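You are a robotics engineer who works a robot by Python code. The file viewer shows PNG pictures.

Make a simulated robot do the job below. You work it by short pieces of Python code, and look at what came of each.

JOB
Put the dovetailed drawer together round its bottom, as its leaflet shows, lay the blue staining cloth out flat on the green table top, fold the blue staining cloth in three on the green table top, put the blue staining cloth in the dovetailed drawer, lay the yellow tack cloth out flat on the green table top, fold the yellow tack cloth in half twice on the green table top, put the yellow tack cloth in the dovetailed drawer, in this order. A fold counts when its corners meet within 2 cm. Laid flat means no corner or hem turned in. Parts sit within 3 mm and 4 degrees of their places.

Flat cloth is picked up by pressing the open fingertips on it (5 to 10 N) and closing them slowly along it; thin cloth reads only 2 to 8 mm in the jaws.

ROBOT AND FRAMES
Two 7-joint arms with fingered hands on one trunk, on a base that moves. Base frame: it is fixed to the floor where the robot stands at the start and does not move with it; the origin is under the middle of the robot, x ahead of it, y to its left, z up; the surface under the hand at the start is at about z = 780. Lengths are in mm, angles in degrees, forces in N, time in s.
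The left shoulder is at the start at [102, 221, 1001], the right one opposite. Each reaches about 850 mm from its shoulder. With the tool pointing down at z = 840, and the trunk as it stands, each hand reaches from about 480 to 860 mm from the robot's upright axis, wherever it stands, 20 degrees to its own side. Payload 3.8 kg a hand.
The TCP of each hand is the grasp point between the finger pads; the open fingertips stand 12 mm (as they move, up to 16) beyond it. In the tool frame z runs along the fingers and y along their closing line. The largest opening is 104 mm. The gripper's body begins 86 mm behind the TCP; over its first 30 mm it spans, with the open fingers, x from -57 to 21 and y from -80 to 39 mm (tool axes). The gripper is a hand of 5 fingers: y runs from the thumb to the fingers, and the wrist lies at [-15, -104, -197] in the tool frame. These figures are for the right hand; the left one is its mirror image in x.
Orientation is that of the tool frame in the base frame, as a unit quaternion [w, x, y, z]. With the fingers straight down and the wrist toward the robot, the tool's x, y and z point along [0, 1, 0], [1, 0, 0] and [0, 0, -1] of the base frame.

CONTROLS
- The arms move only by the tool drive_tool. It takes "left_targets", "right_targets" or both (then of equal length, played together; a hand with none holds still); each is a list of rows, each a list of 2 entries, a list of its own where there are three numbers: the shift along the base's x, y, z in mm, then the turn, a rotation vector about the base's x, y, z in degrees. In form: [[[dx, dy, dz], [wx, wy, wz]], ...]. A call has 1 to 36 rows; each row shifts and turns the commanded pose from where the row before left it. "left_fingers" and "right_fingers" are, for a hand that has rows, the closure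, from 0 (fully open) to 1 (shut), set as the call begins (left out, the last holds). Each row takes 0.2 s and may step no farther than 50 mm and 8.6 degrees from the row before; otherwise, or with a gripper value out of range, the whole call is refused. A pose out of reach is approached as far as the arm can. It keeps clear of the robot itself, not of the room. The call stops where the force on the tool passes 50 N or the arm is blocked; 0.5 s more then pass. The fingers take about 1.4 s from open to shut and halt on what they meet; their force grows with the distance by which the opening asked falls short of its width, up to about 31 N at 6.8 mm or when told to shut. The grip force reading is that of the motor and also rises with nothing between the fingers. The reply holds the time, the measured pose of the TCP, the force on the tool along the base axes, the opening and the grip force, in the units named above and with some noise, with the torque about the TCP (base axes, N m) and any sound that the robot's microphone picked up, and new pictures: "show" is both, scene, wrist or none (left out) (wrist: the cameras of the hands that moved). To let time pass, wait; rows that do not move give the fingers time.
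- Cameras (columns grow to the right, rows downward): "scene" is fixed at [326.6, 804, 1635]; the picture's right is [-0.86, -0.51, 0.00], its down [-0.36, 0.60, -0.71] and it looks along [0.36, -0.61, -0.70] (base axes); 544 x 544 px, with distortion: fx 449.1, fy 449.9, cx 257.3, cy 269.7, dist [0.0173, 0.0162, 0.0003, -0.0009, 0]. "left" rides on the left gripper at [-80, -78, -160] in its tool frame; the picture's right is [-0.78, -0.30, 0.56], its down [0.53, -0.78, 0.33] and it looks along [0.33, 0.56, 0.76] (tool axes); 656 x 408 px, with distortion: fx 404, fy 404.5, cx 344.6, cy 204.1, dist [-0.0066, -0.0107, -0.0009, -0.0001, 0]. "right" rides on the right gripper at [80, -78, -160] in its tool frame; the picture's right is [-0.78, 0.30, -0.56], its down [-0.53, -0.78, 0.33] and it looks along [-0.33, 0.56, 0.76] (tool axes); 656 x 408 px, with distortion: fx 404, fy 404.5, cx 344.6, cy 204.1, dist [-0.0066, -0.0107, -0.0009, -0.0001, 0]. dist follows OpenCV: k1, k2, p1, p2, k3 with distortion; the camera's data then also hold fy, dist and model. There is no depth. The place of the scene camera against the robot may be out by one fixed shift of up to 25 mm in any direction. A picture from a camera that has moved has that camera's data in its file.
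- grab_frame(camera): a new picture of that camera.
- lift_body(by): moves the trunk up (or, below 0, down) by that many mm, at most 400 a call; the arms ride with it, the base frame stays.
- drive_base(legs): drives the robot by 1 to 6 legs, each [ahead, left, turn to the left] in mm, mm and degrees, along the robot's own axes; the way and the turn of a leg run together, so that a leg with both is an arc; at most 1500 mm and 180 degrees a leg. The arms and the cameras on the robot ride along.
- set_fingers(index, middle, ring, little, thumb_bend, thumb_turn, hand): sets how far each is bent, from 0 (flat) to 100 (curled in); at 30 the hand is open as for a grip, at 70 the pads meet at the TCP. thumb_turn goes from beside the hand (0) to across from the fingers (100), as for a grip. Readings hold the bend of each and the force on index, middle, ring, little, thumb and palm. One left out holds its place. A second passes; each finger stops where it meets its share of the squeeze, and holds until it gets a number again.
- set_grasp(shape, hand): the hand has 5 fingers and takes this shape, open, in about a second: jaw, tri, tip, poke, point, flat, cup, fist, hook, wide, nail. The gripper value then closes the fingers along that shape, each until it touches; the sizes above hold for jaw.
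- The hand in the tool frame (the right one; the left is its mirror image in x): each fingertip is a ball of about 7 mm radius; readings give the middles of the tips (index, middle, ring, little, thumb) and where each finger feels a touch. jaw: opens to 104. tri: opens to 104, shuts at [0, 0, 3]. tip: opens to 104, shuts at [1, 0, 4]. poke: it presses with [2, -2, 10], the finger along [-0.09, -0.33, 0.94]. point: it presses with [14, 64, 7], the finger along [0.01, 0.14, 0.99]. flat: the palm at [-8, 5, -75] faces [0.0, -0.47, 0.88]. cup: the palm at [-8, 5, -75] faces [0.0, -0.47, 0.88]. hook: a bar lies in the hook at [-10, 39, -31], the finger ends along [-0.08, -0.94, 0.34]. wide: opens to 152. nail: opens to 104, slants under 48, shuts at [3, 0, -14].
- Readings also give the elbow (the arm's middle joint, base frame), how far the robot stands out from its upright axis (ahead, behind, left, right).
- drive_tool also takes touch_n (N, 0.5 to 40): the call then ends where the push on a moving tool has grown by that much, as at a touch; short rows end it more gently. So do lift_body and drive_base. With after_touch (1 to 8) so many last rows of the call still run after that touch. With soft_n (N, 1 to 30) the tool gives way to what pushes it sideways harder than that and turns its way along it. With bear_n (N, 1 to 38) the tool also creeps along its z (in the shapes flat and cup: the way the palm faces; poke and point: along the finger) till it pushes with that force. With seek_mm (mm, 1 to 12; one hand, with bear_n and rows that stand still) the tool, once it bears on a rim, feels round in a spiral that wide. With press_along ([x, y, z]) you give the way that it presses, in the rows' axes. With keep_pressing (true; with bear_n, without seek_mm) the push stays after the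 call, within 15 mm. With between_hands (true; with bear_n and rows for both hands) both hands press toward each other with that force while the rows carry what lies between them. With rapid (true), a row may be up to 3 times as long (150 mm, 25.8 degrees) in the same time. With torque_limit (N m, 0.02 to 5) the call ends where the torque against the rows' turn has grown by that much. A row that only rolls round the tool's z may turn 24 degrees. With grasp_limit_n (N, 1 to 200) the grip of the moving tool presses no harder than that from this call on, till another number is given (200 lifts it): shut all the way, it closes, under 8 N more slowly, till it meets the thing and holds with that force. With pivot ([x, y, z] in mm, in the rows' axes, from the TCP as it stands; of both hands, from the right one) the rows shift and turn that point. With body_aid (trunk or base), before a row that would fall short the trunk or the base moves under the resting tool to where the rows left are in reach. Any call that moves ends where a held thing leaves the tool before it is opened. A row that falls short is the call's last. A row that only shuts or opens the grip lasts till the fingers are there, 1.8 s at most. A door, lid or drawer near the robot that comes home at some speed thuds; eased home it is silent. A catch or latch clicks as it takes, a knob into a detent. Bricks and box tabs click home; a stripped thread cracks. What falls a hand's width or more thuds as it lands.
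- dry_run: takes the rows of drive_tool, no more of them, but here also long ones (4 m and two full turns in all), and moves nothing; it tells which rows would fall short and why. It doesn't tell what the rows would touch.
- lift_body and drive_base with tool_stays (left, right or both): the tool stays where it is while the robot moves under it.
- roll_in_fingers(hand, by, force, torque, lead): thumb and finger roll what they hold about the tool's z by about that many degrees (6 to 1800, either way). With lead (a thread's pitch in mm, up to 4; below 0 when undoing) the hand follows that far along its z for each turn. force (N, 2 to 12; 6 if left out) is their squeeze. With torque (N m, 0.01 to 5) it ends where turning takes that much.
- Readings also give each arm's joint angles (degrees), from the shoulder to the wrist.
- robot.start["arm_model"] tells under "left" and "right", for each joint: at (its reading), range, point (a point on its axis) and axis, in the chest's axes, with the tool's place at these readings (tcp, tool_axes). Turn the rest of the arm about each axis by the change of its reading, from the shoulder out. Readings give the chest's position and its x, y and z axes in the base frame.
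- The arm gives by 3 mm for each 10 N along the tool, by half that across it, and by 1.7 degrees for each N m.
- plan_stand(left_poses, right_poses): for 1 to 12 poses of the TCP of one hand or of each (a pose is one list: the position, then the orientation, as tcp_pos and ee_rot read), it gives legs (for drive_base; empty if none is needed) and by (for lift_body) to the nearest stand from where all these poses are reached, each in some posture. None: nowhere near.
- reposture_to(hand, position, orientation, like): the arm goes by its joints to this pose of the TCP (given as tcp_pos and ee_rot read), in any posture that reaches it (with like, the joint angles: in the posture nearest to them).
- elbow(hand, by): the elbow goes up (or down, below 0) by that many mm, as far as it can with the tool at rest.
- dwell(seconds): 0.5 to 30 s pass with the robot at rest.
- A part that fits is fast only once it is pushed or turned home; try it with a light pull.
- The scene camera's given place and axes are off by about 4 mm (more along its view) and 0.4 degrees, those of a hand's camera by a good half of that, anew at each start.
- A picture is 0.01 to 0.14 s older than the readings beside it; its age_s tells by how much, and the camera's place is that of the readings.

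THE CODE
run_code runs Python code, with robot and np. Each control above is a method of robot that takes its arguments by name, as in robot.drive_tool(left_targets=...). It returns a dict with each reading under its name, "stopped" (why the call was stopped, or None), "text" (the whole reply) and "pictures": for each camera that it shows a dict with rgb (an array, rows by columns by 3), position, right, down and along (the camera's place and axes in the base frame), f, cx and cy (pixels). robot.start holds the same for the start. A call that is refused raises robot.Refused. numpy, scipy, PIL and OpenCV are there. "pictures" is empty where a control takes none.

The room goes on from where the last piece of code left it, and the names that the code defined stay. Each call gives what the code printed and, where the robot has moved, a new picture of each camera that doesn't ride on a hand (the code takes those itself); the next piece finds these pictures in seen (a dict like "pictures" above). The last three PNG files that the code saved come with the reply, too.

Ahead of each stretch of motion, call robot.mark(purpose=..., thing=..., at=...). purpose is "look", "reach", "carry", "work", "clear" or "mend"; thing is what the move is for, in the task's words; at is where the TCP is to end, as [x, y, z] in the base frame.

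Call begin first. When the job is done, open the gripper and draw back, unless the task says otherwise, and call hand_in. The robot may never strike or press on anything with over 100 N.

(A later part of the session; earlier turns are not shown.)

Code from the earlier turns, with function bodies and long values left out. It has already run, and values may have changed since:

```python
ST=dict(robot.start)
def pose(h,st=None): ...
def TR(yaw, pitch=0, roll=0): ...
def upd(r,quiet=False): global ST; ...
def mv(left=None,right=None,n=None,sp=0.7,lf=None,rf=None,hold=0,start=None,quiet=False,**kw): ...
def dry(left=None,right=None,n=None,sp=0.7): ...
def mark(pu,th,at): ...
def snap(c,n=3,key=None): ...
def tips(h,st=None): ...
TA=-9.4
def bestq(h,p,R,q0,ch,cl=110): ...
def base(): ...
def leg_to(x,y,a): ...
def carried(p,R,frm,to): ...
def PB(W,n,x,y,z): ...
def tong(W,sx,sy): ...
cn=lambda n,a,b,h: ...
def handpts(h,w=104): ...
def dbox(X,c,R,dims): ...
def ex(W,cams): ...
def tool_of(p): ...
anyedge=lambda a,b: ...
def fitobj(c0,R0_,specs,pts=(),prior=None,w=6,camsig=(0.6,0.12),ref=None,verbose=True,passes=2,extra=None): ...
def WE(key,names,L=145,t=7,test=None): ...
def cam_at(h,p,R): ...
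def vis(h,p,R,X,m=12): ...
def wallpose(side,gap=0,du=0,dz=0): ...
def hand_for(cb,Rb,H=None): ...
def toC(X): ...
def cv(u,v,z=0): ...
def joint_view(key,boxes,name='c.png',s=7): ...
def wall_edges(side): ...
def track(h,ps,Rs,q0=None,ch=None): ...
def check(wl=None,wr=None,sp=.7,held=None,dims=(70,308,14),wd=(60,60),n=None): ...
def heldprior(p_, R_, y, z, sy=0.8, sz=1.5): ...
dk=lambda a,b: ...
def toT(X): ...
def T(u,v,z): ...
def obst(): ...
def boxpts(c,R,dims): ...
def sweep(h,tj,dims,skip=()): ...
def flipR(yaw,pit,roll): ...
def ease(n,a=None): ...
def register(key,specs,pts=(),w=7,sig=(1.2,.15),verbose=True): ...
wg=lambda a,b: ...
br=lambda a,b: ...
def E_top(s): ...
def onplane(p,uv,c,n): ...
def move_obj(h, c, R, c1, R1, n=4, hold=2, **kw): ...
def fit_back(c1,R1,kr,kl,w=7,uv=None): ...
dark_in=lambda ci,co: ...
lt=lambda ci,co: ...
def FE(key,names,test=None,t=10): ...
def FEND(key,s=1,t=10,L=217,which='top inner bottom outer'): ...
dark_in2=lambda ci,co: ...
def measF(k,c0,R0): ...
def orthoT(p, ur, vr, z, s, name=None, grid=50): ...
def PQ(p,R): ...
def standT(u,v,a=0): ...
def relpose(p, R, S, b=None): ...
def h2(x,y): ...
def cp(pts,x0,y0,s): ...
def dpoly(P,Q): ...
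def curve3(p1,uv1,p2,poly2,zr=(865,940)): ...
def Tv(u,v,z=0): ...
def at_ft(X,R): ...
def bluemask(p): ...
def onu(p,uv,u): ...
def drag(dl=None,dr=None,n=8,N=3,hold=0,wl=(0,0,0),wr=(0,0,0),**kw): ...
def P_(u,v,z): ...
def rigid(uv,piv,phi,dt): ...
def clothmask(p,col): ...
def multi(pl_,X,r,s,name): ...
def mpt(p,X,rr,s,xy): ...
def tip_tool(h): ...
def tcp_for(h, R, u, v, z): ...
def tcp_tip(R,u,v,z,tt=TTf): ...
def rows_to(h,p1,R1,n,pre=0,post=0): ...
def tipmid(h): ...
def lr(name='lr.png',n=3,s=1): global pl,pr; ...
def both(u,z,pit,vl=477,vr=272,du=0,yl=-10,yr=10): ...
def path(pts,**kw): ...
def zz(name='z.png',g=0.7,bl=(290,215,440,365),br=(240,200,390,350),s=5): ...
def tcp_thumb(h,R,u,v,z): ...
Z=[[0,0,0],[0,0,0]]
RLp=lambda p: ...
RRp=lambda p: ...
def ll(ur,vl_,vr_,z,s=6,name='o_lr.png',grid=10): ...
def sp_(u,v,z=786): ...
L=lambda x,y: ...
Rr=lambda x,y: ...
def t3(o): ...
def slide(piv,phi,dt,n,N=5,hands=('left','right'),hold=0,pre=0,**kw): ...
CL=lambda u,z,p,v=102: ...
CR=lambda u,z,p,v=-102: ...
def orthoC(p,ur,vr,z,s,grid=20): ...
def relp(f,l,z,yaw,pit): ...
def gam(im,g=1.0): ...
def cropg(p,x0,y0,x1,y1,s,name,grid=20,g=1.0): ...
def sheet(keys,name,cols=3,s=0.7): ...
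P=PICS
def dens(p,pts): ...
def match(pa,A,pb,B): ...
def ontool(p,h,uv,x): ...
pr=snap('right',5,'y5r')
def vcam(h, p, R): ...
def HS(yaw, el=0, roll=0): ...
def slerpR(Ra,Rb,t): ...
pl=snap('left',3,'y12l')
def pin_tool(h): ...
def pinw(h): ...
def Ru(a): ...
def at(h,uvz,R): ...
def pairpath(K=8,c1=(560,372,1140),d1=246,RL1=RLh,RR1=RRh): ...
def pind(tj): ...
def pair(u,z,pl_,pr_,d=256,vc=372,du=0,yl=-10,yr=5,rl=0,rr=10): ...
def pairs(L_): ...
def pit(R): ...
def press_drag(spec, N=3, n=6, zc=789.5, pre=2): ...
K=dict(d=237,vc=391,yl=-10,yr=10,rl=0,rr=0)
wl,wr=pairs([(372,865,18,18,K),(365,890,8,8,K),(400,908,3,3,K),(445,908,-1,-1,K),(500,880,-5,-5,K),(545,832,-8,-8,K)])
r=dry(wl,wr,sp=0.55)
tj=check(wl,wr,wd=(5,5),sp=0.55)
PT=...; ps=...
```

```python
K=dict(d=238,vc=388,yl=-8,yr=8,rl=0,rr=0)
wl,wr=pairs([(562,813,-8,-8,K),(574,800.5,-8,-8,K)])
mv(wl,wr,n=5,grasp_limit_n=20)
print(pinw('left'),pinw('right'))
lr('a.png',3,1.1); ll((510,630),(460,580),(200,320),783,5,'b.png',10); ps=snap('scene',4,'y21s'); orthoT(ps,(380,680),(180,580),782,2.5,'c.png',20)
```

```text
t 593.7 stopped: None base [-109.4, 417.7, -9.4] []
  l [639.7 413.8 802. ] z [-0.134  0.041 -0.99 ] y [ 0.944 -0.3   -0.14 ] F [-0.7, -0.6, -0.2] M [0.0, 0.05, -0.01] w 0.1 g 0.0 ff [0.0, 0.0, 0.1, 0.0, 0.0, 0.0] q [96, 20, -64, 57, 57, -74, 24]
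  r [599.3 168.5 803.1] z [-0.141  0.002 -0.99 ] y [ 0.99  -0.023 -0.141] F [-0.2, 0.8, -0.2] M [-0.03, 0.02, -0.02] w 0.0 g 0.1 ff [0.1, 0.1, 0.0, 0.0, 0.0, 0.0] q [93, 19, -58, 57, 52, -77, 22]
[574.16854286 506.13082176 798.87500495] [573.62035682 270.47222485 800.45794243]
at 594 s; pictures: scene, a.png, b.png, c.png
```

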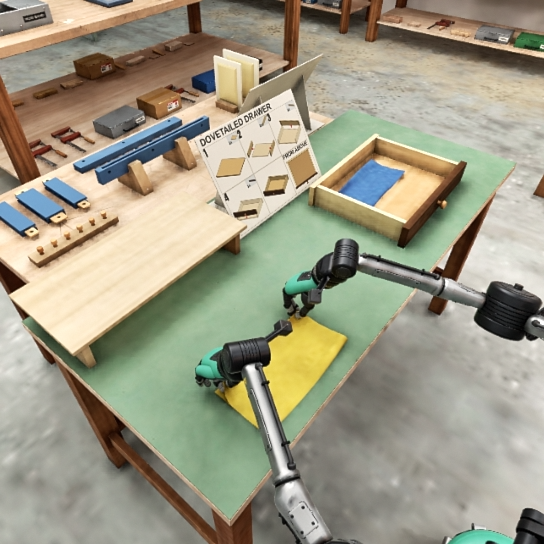

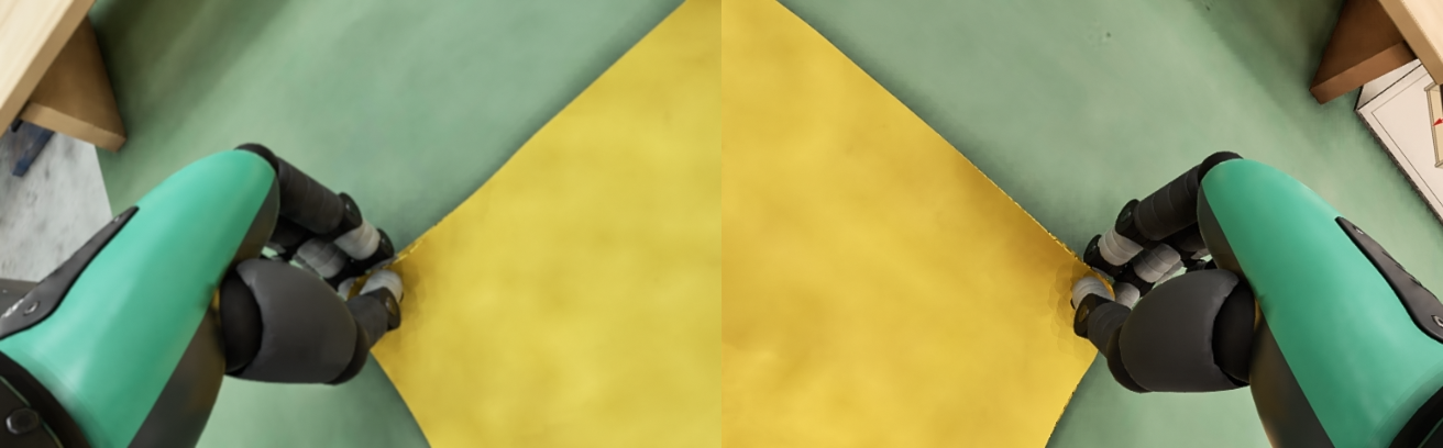

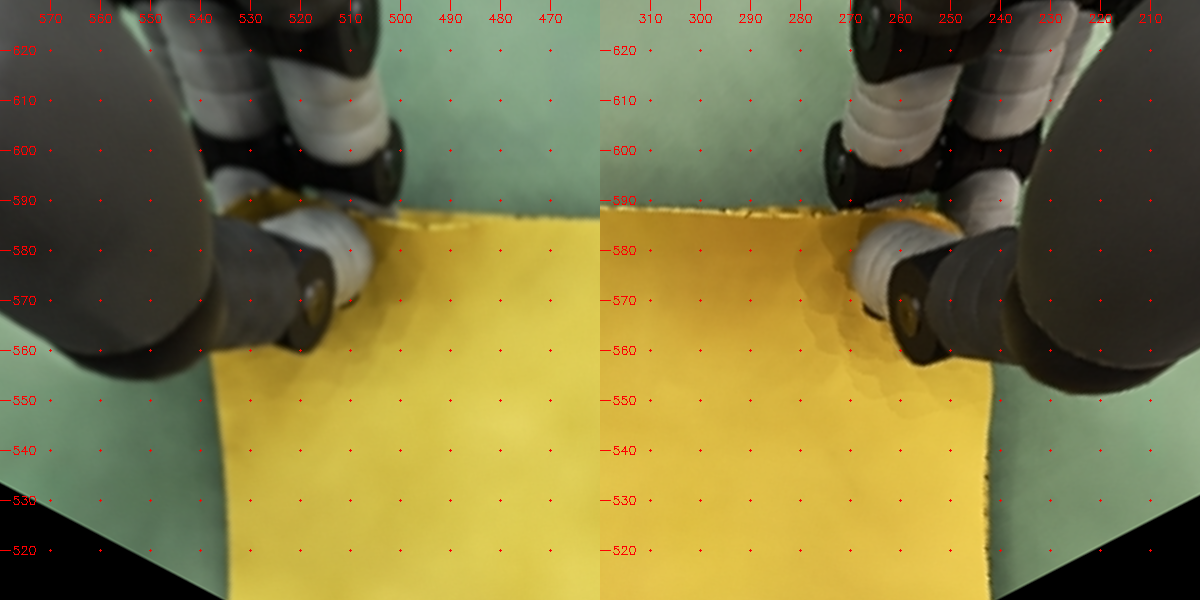

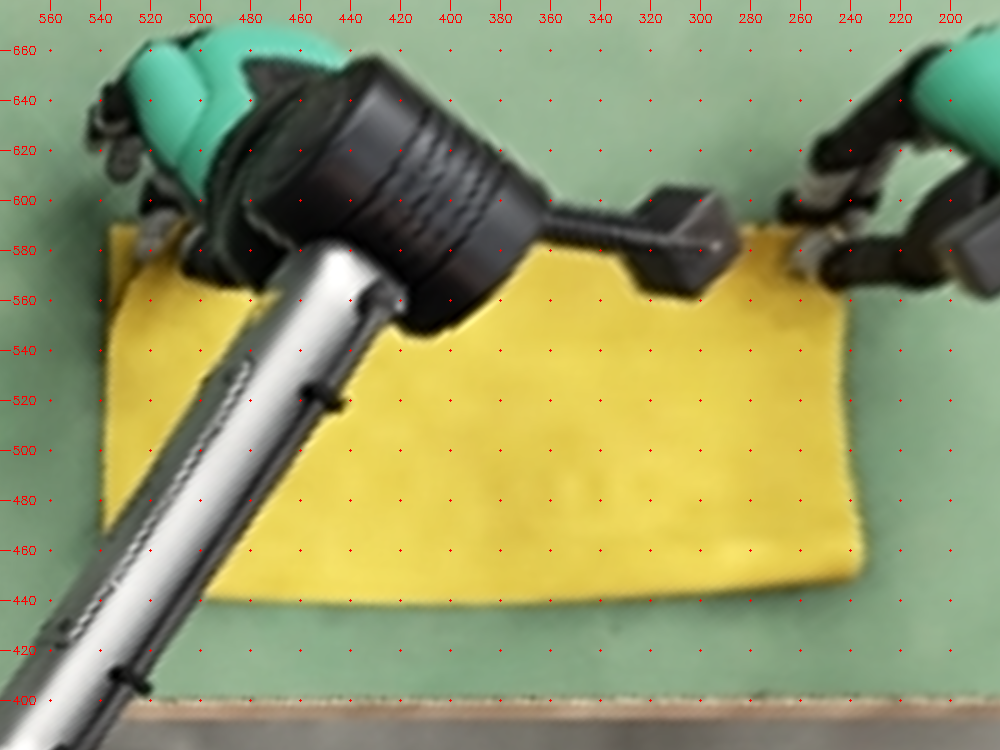

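```python
a={}
for h,yaw in (('left',-8),('right',8)):
    p,R=pose(h); q=toT(p)[0]
    a[h+'_targets']=rows_to(h,T(q[0]+36,q[1],802),TR(TA+yaw,4),6,pre=3)
print(robot.dry_run(**a)['text'][:60])
mark('clear','yellow tack cloth',T(600,265,802))
upd(robot.drive_tool(**a,left_fingers=0.64,right_fingers=0.64))
lr('a.png',3,1.1); P['y22l'],P['y22r']=pl,pr; ll((510,630),(460,580),(200,320),783,5,'b.png',10); ps=snap('scene',4,'y22s'); orthoT(ps,(380,680),(180,580),782,2.5,'c.png',20)
print(toT(tips('left')).round(1),toT(tips('right')).round(1))
```

```text
every row is in reach
left fingertips at the last pose, as n
t 596.6 stopped: None base [-109.4, 417.7, -9.4] []
  l [675.6 408.  802.1] z [ 0.065 -0.017 -0.998] y [ 0.953 -0.295  0.067] F [0.9, 0.4, 0.3] M [-0.02, 0.04, -0.03] w 38.2 g 0.1 ff [0.1, 0.1, 0.1, 0.0, 0.0, 0.1] q [94, 22, -64, 59, 49, -63, 28]
  r [635.1 162.6 801.7] z [ 0.069 -0.005 -0.998] y [ 0.997 -0.032  0.069] F [-1.3, 0.4, -0.2] M [-0.03, 0.05, 0.02] w 38.1 g 0.1 ff [0.1, 0.0, 0.0, 0.1, 0.0, 0.1] q [90, 21, -57, 59, 45, -64, 25]
[[625.6 503.9 799.7]
 [627.8 520.2 799.5]
 [630.  536.9 802.8]
 [632.3 550.5 815. ]
 [572.8 516.6 797.6]] [[625.  272.8 799.3]
 [627.9 256.7 800.2]
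 [629.1 240.2 803.7]
 [632.2 225.3 815.1]
 [573.7 260.9 796.3]]
at 597 s; pictures: scene, a.png, b.png, c.png
```

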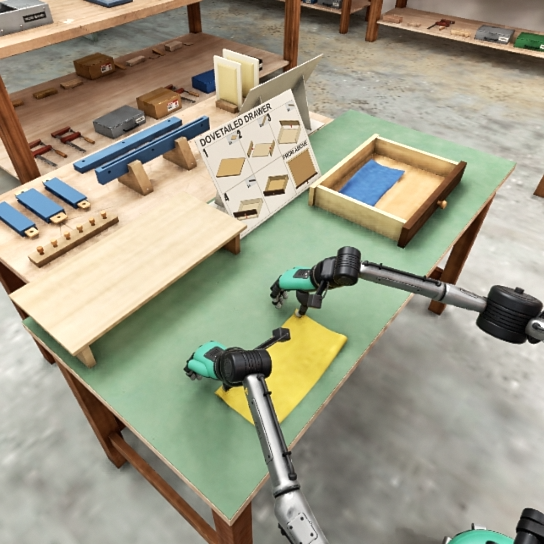

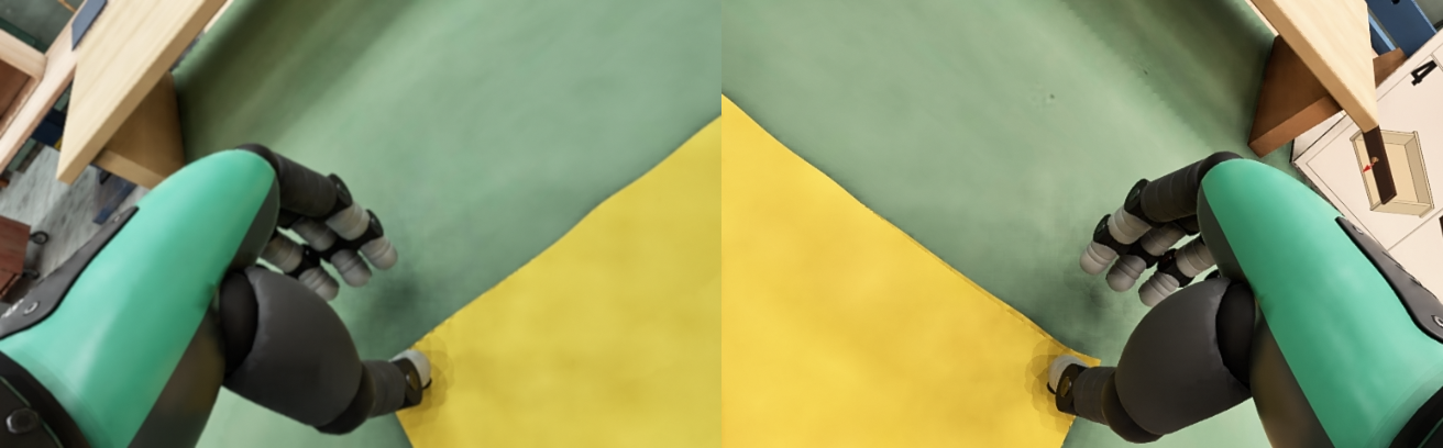

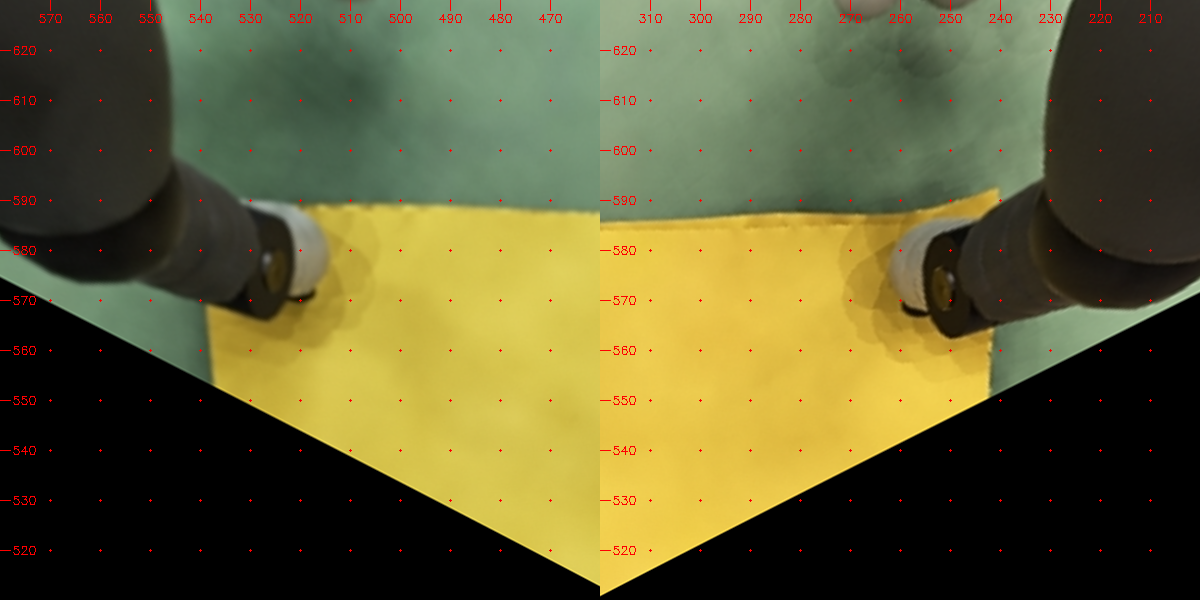

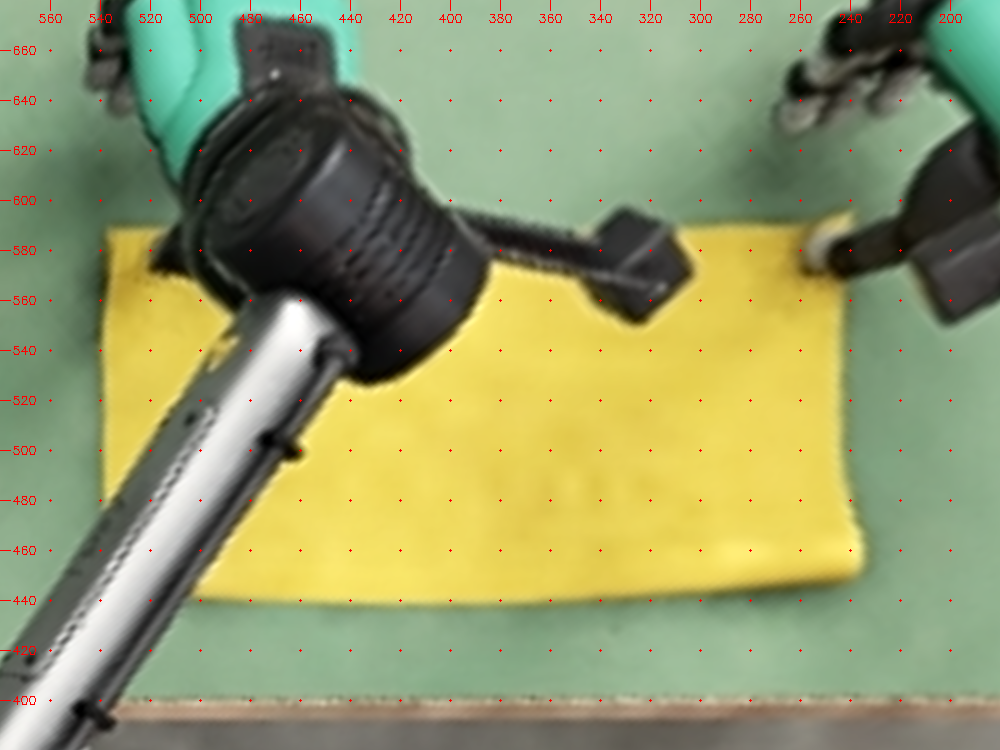

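```python
Rl=TR(TA-4,0); Rr_=TR(TA+4,0)
wl=[(T(592,511,822),TR(TA-7,3)),(T(510,513,835),TR(TA-5,1)),(T(428,515,822),Rl)]
wr=[(T(592,266,822),TR(TA+7,3)),(T(510,266,835),TR(TA+5,1)),(T(430,266,822),Rr_)]
r=dry(wl,wr)
mark('reach','yellow tack cloth',T(430,266,793))
mv(wl,wr)
lr('a.png',4,1.1); P['y23l'],P['y23r']=pl,pr; ps=snap('scene',6,'y23s'); orthoT(ps,(380,680),(180,580),782,2.5,'c.png',20)
ll((400,600),(440,580),(200,340),783,4,'b.png',10)
```

```text
7 rows; every row is in reach
left fingertips at the last pose, as now bent (base frame): [[531.0, 428.0, 818.0], [534.0, 444.0, 818.0], [538.0, 460.0, 821.0], [544.0, 473.0, 834.0], [480.0, 445.0, 819.0]]
right fingertips at the last pose, as now bent (base frame): [[494.0, 195.0, 818.0], [492.0, 178.0, 818.0], [491.0, 161.0, 822.0], [491.0, 146.0, 834.0], [441.0, 194.0, 819.0]]
t 598.5 stopped: None base [-109.4, 417.7, -9.4] []
  l [504.9 439.5 823. ] z [ 0.007 -0.002 -1.   ] y [ 0.973 -0.23   0.007] F [0.2, 0.7, -0.8] M [0.01, 0.01, 0.02] w 38.2 g 0.1 ff [0.1, 0.0, 0.1, 0.0, 0.0, 0.0] q [87, 44, -64, 109, 49, -83, 54]
  r [468.  193.5 820.7] z [ 0.007  0.001 -1.   ] y [ 0.996 -0.086  0.007] F [-0.3, 0.6, 0.2] M [-0.01, -0.01, 0.01] w 38.1 g 0.0 ff [0.0, 0.0, 0.1, 0.0, 0.0, 0.0] q [81, 42, -56, 108, 46, -85, 50]
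at 598 s; pictures: scene, a.png, c.png, b.png
```

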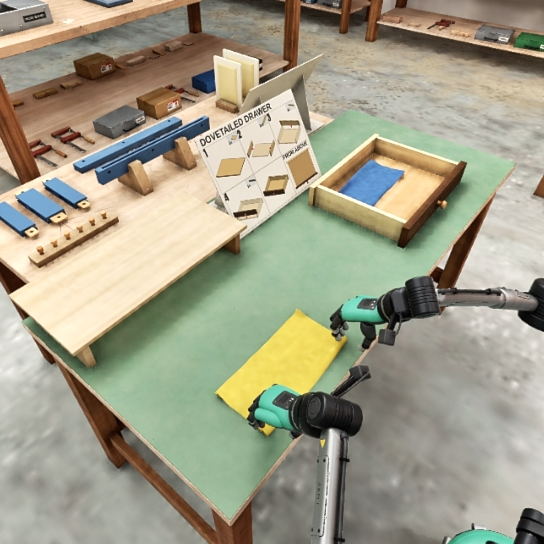

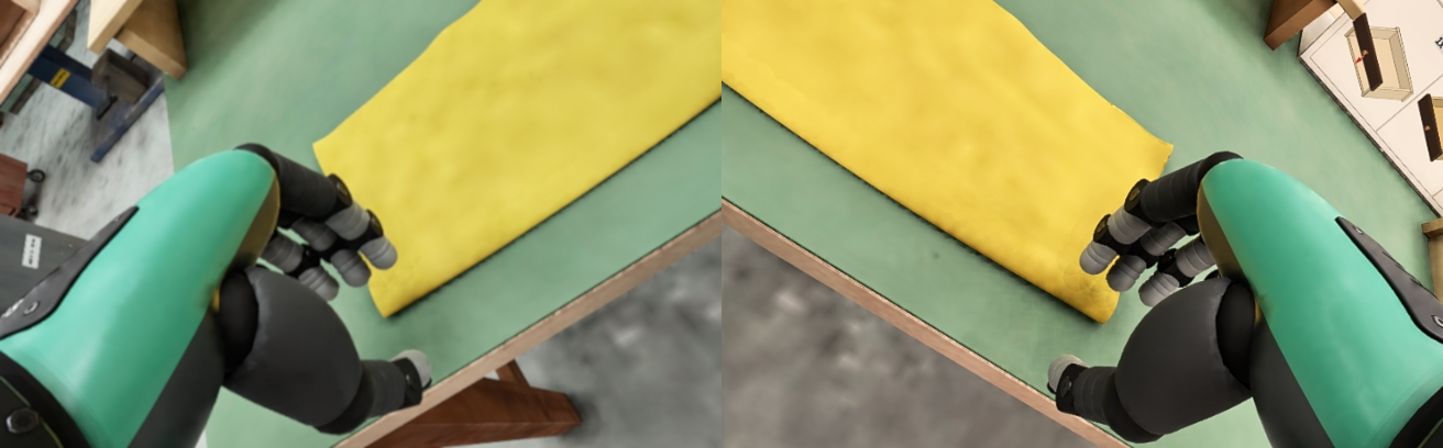

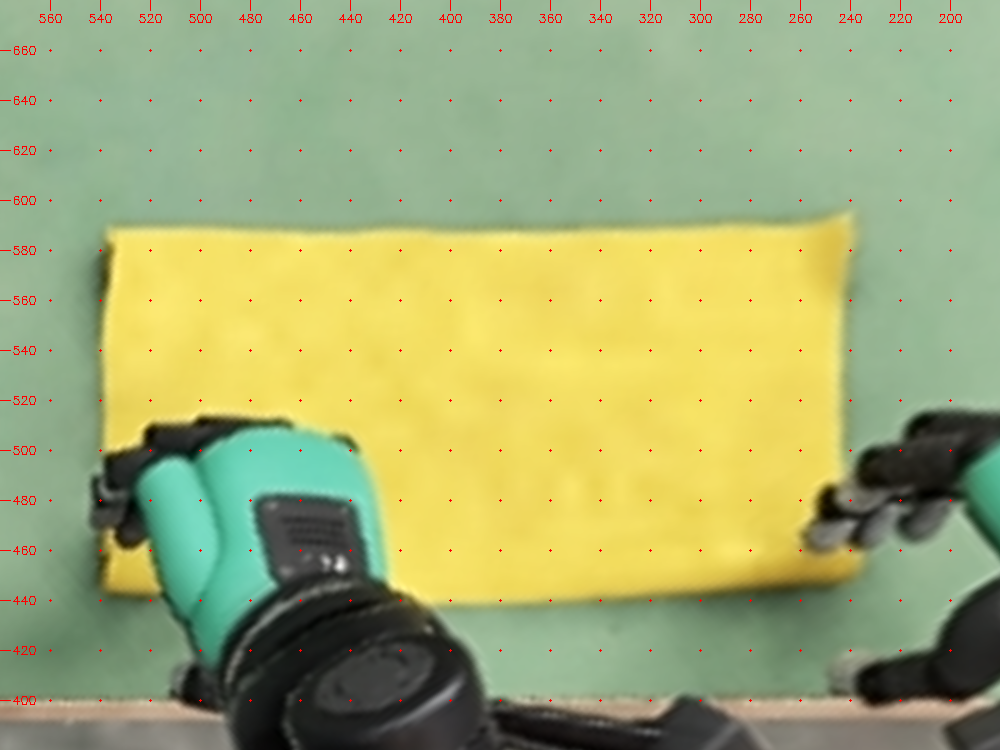

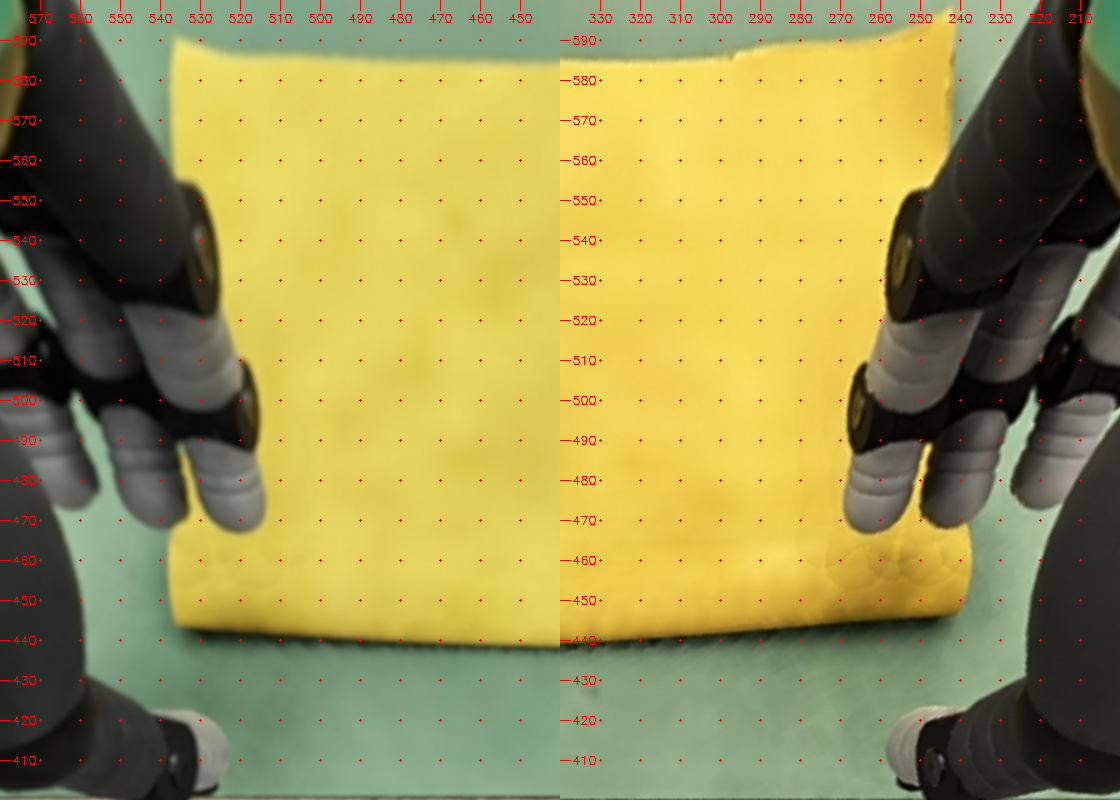

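```python
def tt2(h): t=np.array(ST[h+'_fingertips']); return (t[0]+t[1])/2
Rl=TR(TA-2,-6); Rr_=TR(TA+2,-6)
gl=T(449,519,792)-Rl@tt2('left'); gr=T(451,262,792)-Rr_@tt2('right')
mark('work','yellow tack cloth',gr)
a={'left_targets':rows_to('left',gl,Rl,5,post=4),'right_targets':rows_to('right',gr,Rr_,5,post=4)}
mv([(gl+[0,0,10],Rl)],[(gr+[0,0,14],Rr_)],n=3,quiet=True)
a={'left_targets':rows_to('left',gl,Rl,3,post=4),'right_targets':rows_to('right',gr,Rr_,3,post=4)}
upd(robot.drive_tool(**a,bear_n=5,press_along=[0,0,-1]))
print(toT(tips('left')).round(1),toT(tips('right')).round(1))
lr('a.png',3,1.1); ll((400,600),(440,580),(200,340),783,4,'b.png',10)
```

```text
t 602.1 stopped: None base [-109.4, 417.8, -9.4] []
  l [502.3 441.8 794. ] z [-0.094  0.013 -0.996] y [ 0.976 -0.194 -0.095] F [0.8, 0.6, 4.9] M [-0.06, -0.14, 0.02] w 37.9 g 0.1 ff [0.0, 0.0, 0.1, 0.0, 0.0, 0.1] q [86, 42, -64, 105, 51, -85, 54]
  r [463.8 191.3 796. ] z [-0.094  0.008 -0.996] y [ 0.987 -0.13  -0.095] F [-0.8, 0.3, 5.9] M [-0.03, -0.14, -0.01] w 36.3 g 0.1 ff [0.0, 0.0, 0.1, 0.0, 0.0, 0.0] q [80, 40, -57, 104, 47, -88, 50]
[[447.1 510.9 787.8]
 [448.2 528.4 787.9]
 [450.6 544.9 790.1]
 [453.4 558.7 802. ]
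 [395.7 518.8 793.9]] [[450.5 271.2 789.7]
 [450.8 254.1 790.4]
 [452.9 237.8 793.8]
 [456.4 222.7 804.9]
 [399.3 263.8 794.9]]
at 602 s; pictures: scene, a.png, b.png
```

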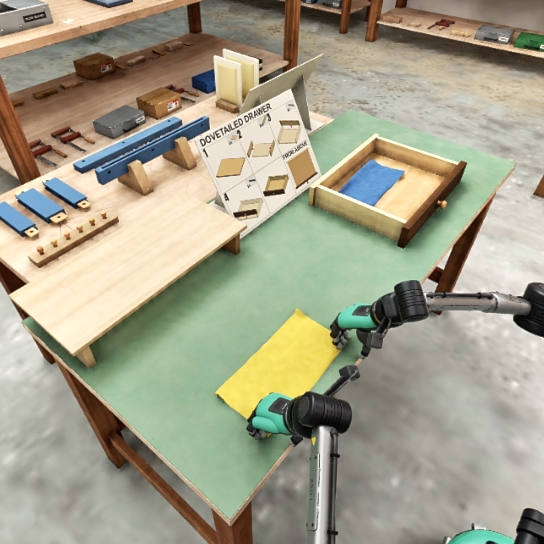

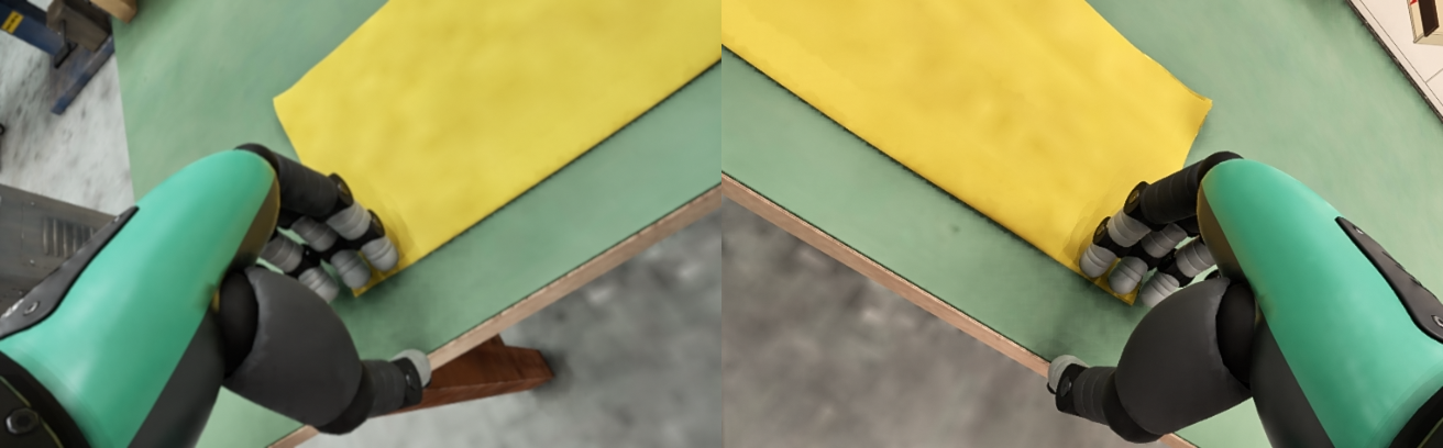

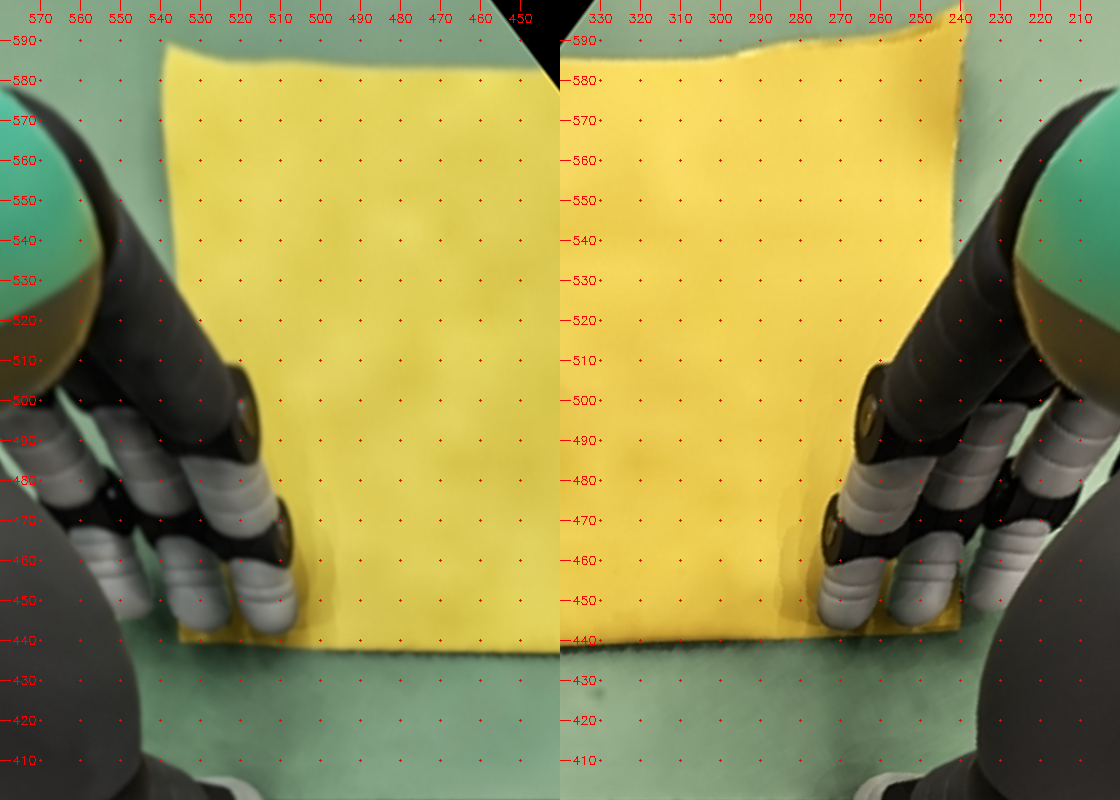

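```python
R0r=TR(TA+80,1); c0=np.array([513.5,390.5]); c1=np.array([560,394.])
wr=[(T(432,270,822),TR(TA+8,-4)),(T(480,335,830),TR(TA+48,-1)),(T(*c0,803),R0r)]
wl=[(T(422,519,822),TR(TA-5,2)),(T(412,525,850),TR(TA-20,35))]
dry(wl,wr); check(wl,wr,wd=(38,104))
wr2=wr+[(T(*(c0+(c1-c0)*k),793),TR(TA+80-90*k,1)) for k in (0,.25,.5,.75,1)]
dry(None,wr2); check(wl+[wl[-1]]*0,wr2,wd=(38,104));
```

```text
17 rows; every row is in reach
left fingertips at the last pose, as now bent (base frame): [[509.0, 434.0, 859.0], [517.0, 449.0, 859.0], [525.0, 464.0, 862.0], [527.0, 479.0, 874.0], [474.0, 460.0, 830.0]]
right fingertips at the last pose, as now bent (base frame): [[572.0, 328.0, 795.0], [588.0, 322.0, 795.0], [604.0, 318.0, 799.0], [619.0, 314.0, 811.0], [560.0, 277.0, 796.0]]
left rows 17 maxerr 0 min margin 14 elbow clear 222 end q [ 69.  67. -60. 130.  16. -44.  64.] [179. 855. 935.]
right rows 17 maxerr 0 min margin 27 elbow clear 198 end q [ 94.   8. -54.  42.  85. -78. -54.] [231. 121. 954.]
hand-hand [98, 99, 103, 106, 111, 119, 127, 136, 147, 149, 139, 130, 122, 114, 109, 106, 104, 103]
36 rows; every row is in reach
right fingertips at the last pose, as now bent (base frame): [[640.0, 296.0, 785.0], [635.0, 280.0, 785.0], [630.0, 264.0, 789.0], [627.0, 249.0, 801.0], [589.0, 308.0, 786.0]]
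left rows 36 maxerr 0 min margin 14 elbow clear 222 end q [ 69.  67. -60. 130.  16. -44.  64.] [179. 855. 935.]
right rows 36 maxerr 0 min margin 27 elbow clear 186 end q [ 94.   4. -67.  55.  34. -78.  58.] [234. 144. 950.]
hand-hand [98, 99, 102, 105, 107, 109, 111, 113, 117, 122, 127, 127, 118, 109, 102, 98, 92, 90, 97, 105, 114, 124, 131, 130, 120, 110, 100, 91, 84, 78, 75, 75, 79, 85, 92, 96, 98]
at 602 s; pictures: scene
```

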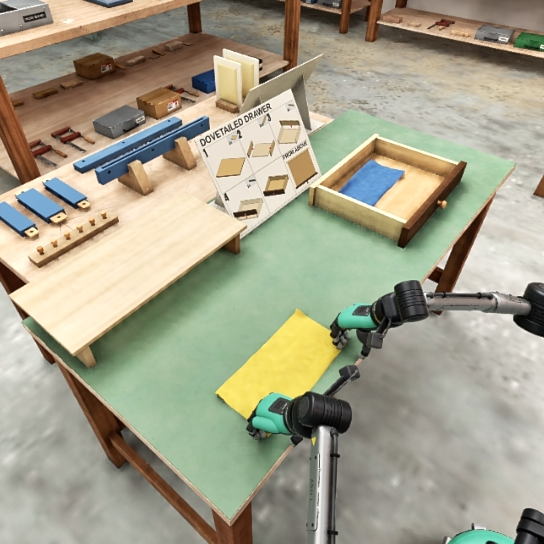

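```python
mark('reach','yellow tack cloth',T(*c0,794))
pL,RL=pose('left'); pR,RR=pose('right')
for i in range(3):
    r=mv([(pL+[0,0,24],RL)],[(pR+[0,0,24],RR)],n=2,quiet=True)
    print(r['stopped'])
    if not r['stopped']: break
wr=[(T(478,328,830),TR(TA+45,-1)),(T(*c0,806),R0r)]
wl=[(T(412,545,850),TR(TA-20,35))]
mv(wl,wr,rf=0.0,grasp_limit_n=20,sp=0.8)
print(toT(tips('right')).round(1))
lr('a.png',3,1.1); ps=snap('scene',6,'y24s'); orthoT(ps,(380,680),(180,580),782,2.5,'c.png',20)
```

```text
None
t 606.4 stopped: None base [-109.4, 417.7, -9.4] []
  l [495.7 471.6 849.5] z [ 0.499 -0.276 -0.821] y [ 0.714 -0.405  0.571] F [0.1, -0.8, 0.2] M [-0.02, 0.01, -0.02] w 36.4 g 0.0 ff [0.0, 0.1, 0.0, 0.0, 0.0, 0.0] q [66, 71, -56, 131, 19, -41, 62]
  r [570.7 301.  804. ] z [ 0.003  0.016 -1.   ] y [0.329 0.944 0.016] F [0.0, -0.5, 0.2] M [0.02, -0.04, 0.02] w 97.5 g 0.1 ff [0.1, 0.0, 0.0, 0.1, 0.0, 0.1] q [94, 7, -51, 42, 83, -79, -54]
[[517.3 448.4 802.1]
 [534.8 446.8 800.6]
 [551.7 443.2 805.1]
 [565.3 438.3 824.2]
 [504.  332.2 801.8]]
at 610 s; pictures: scene, a.png, c.png
```

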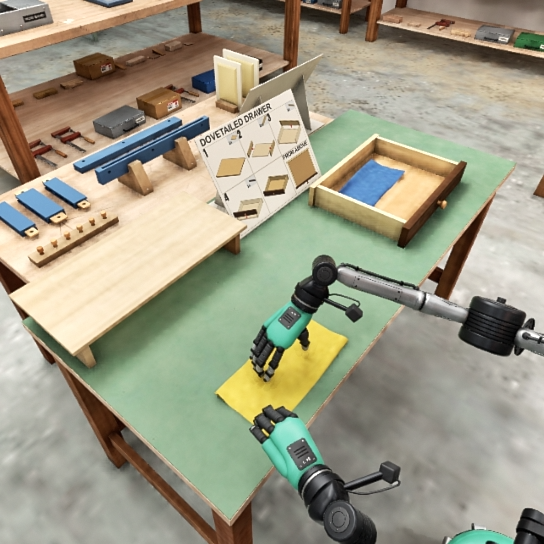

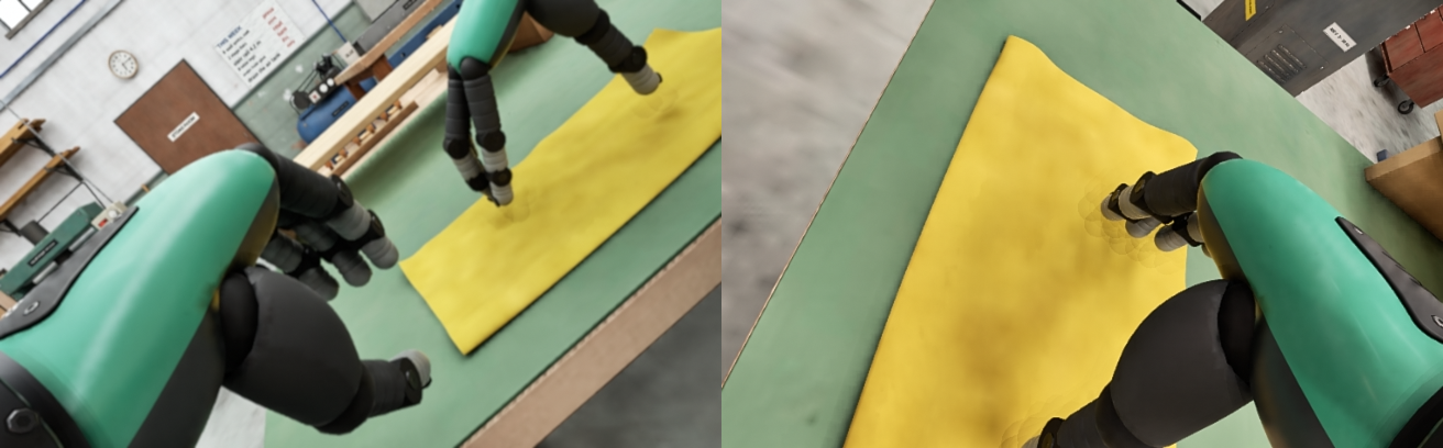

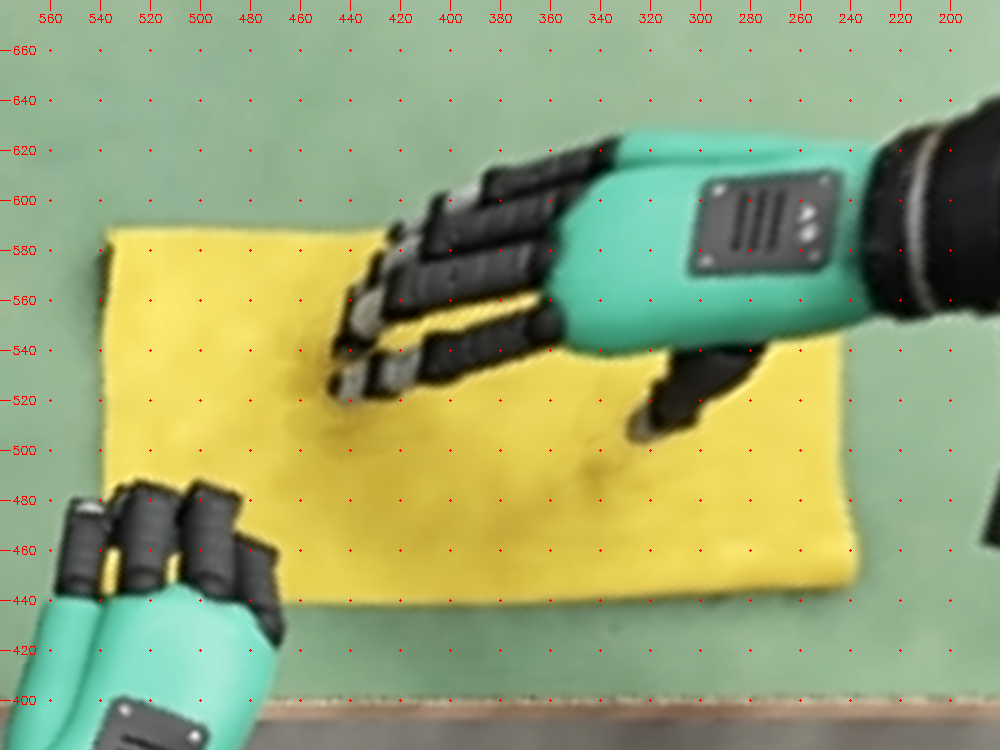

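```python
mark('work','yellow tack cloth',T(*c1,793))
p0=toT(pose('right')[0])[0][:2]; e=ease(19); phi=-90.3
Pp=[rigid(p0,c0,phi*k,(c1-c0)*k) for k in e]
rows=[[[0,0,-7.],[0,0,0]],[[0,0,-4.],[0,0,0]],Z,Z]+[[Tv(*(Pp[i+1]-Pp[i])).tolist(),[0,0,float(phi*(e[i+1]-e[i]))]] for i in range(19)]
upd(robot.drive_tool(right_targets=rows,bear_n=6,press_along=[0,0,-1]))
print(toT(tips('right')).round(1), toT(pose('right')[0]))
lr('a.png',3,1.1); P['y25l'],P['y25r']=pl,pr; ps=snap('scene',6,'y25s'); orthoT(ps,(380,740),(240,560),782,2.8,'c.png',20)
```

```text
t 615.4 stopped: None base [-109.4, 417.7, -9.4] []
  l [495.3 471.6 849.8] z [ 0.499 -0.276 -0.821] y [ 0.714 -0.405  0.571] F [-0.5, 0.8, 0.3] M [0.0, -0.01, 0.0] w 36.4 g 0.2 ff [0.1, 0.0, 0.1, 0.1, 0.0, 0.1] q [67, 71, -56, 131, 19, -41, 62]
  r [616.3 297.6 790.5] z [ 0.019 -0.009 -1.   ] y [ 0.942 -0.334  0.02 ] F [-0.5, 0.2, 4.7] M [-0.08, -0.12, 0.14] w 93.7 g 0.1 ff [0.0, 0.0, 0.1, 0.0, 0.0, 0.0] q [91, 2, -61, 56, 28, -80, 55]
[[617.6 390.6 788.9]
 [615.9 373.  787.4]
 [612.2 356.2 792. ]
 [607.2 342.7 811.1]
 [504.6 405.8 788.7]] [[559.41861684 394.26166582 790.5       ]]
at 619 s; pictures: scene, a.png, c.png
```

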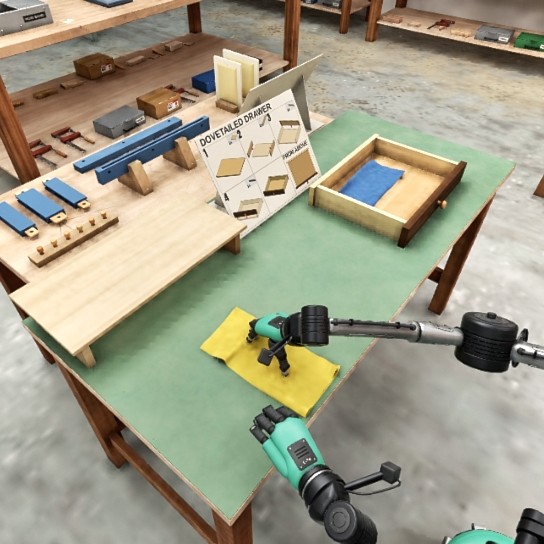

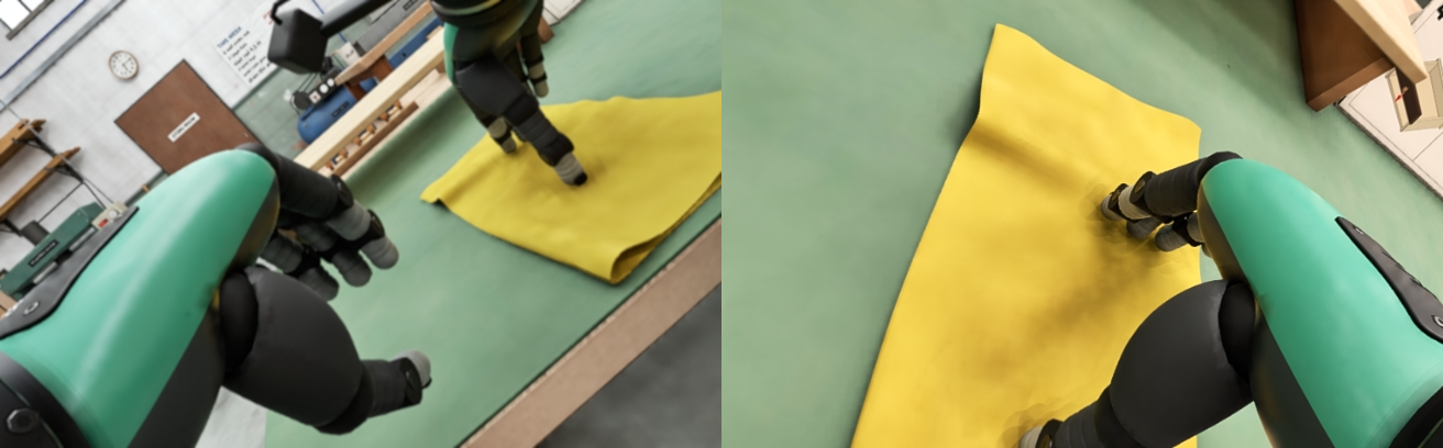

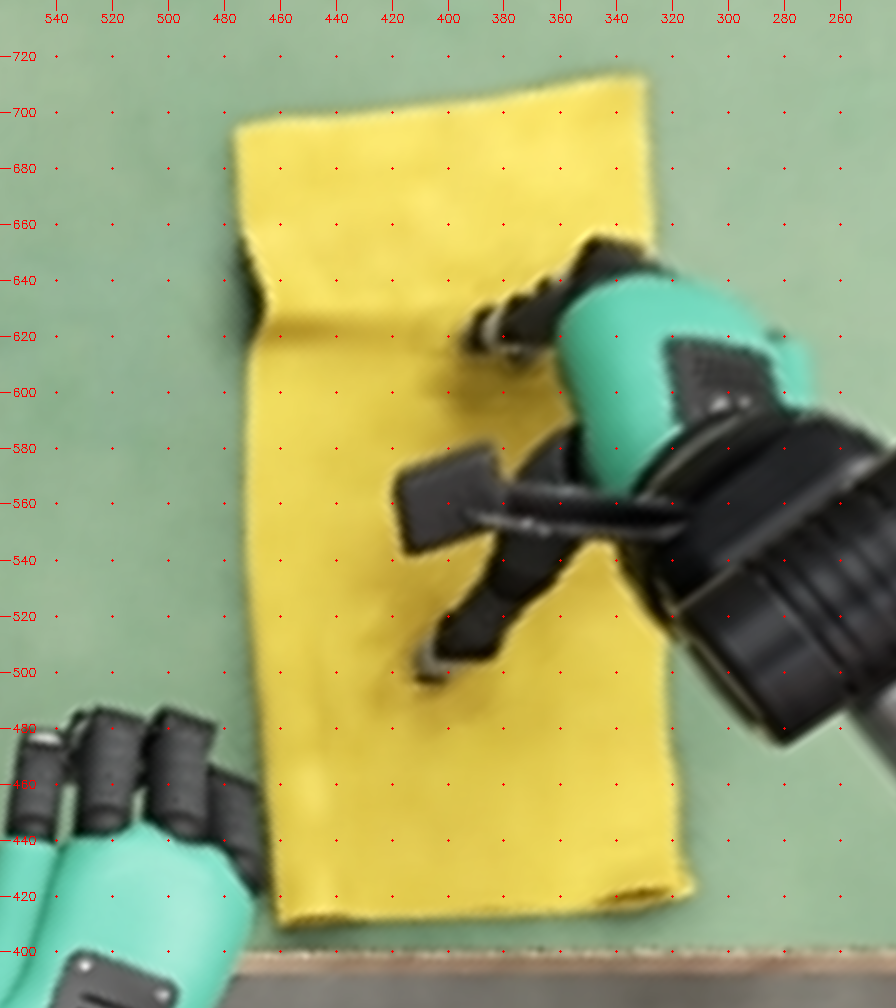

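```python
mark('work','yellow tack cloth',T(535,394,791))
slide((520,393),-2.6,(-23,2),6,N=6,hands=('right',))
lr('a.png',3,1.1); P['y26l'],P['y26r']=pl,pr; ps=snap('scene',6,'y26s'); orthoT(ps,(360,720),(240,560),782,2.8,'c.png',20)
```

```text
t 621.2 stopped: None base [-109.4, 417.7, -9.4] []
  l [495.4 471.6 849.8] z [ 0.499 -0.276 -0.821] y [ 0.714 -0.405  0.571] F [-0.1, 0.3, -0.1] M [0.01, -0.01, 0.03] w 36.4 g 0.1 ff [0.0, 0.0, 0.0, 0.0, 0.0, 0.0] q [67, 71, -56, 131, 19, -41, 62]
  r [593.1 301.2 790.7] z [ 0.019 -0.007 -1.   ] y [ 0.925 -0.38   0.02 ] F [1.4, -0.4, 7.1] M [0.02, 0.08, 0.01] w 92.5 g 0.0 ff [0.0, 0.0, 0.0, 0.1, 0.1, 0.1] q [89, 5, -61, 64, 26, -85, 60]
at 625 s; pictures: scene, a.png, c.png
```

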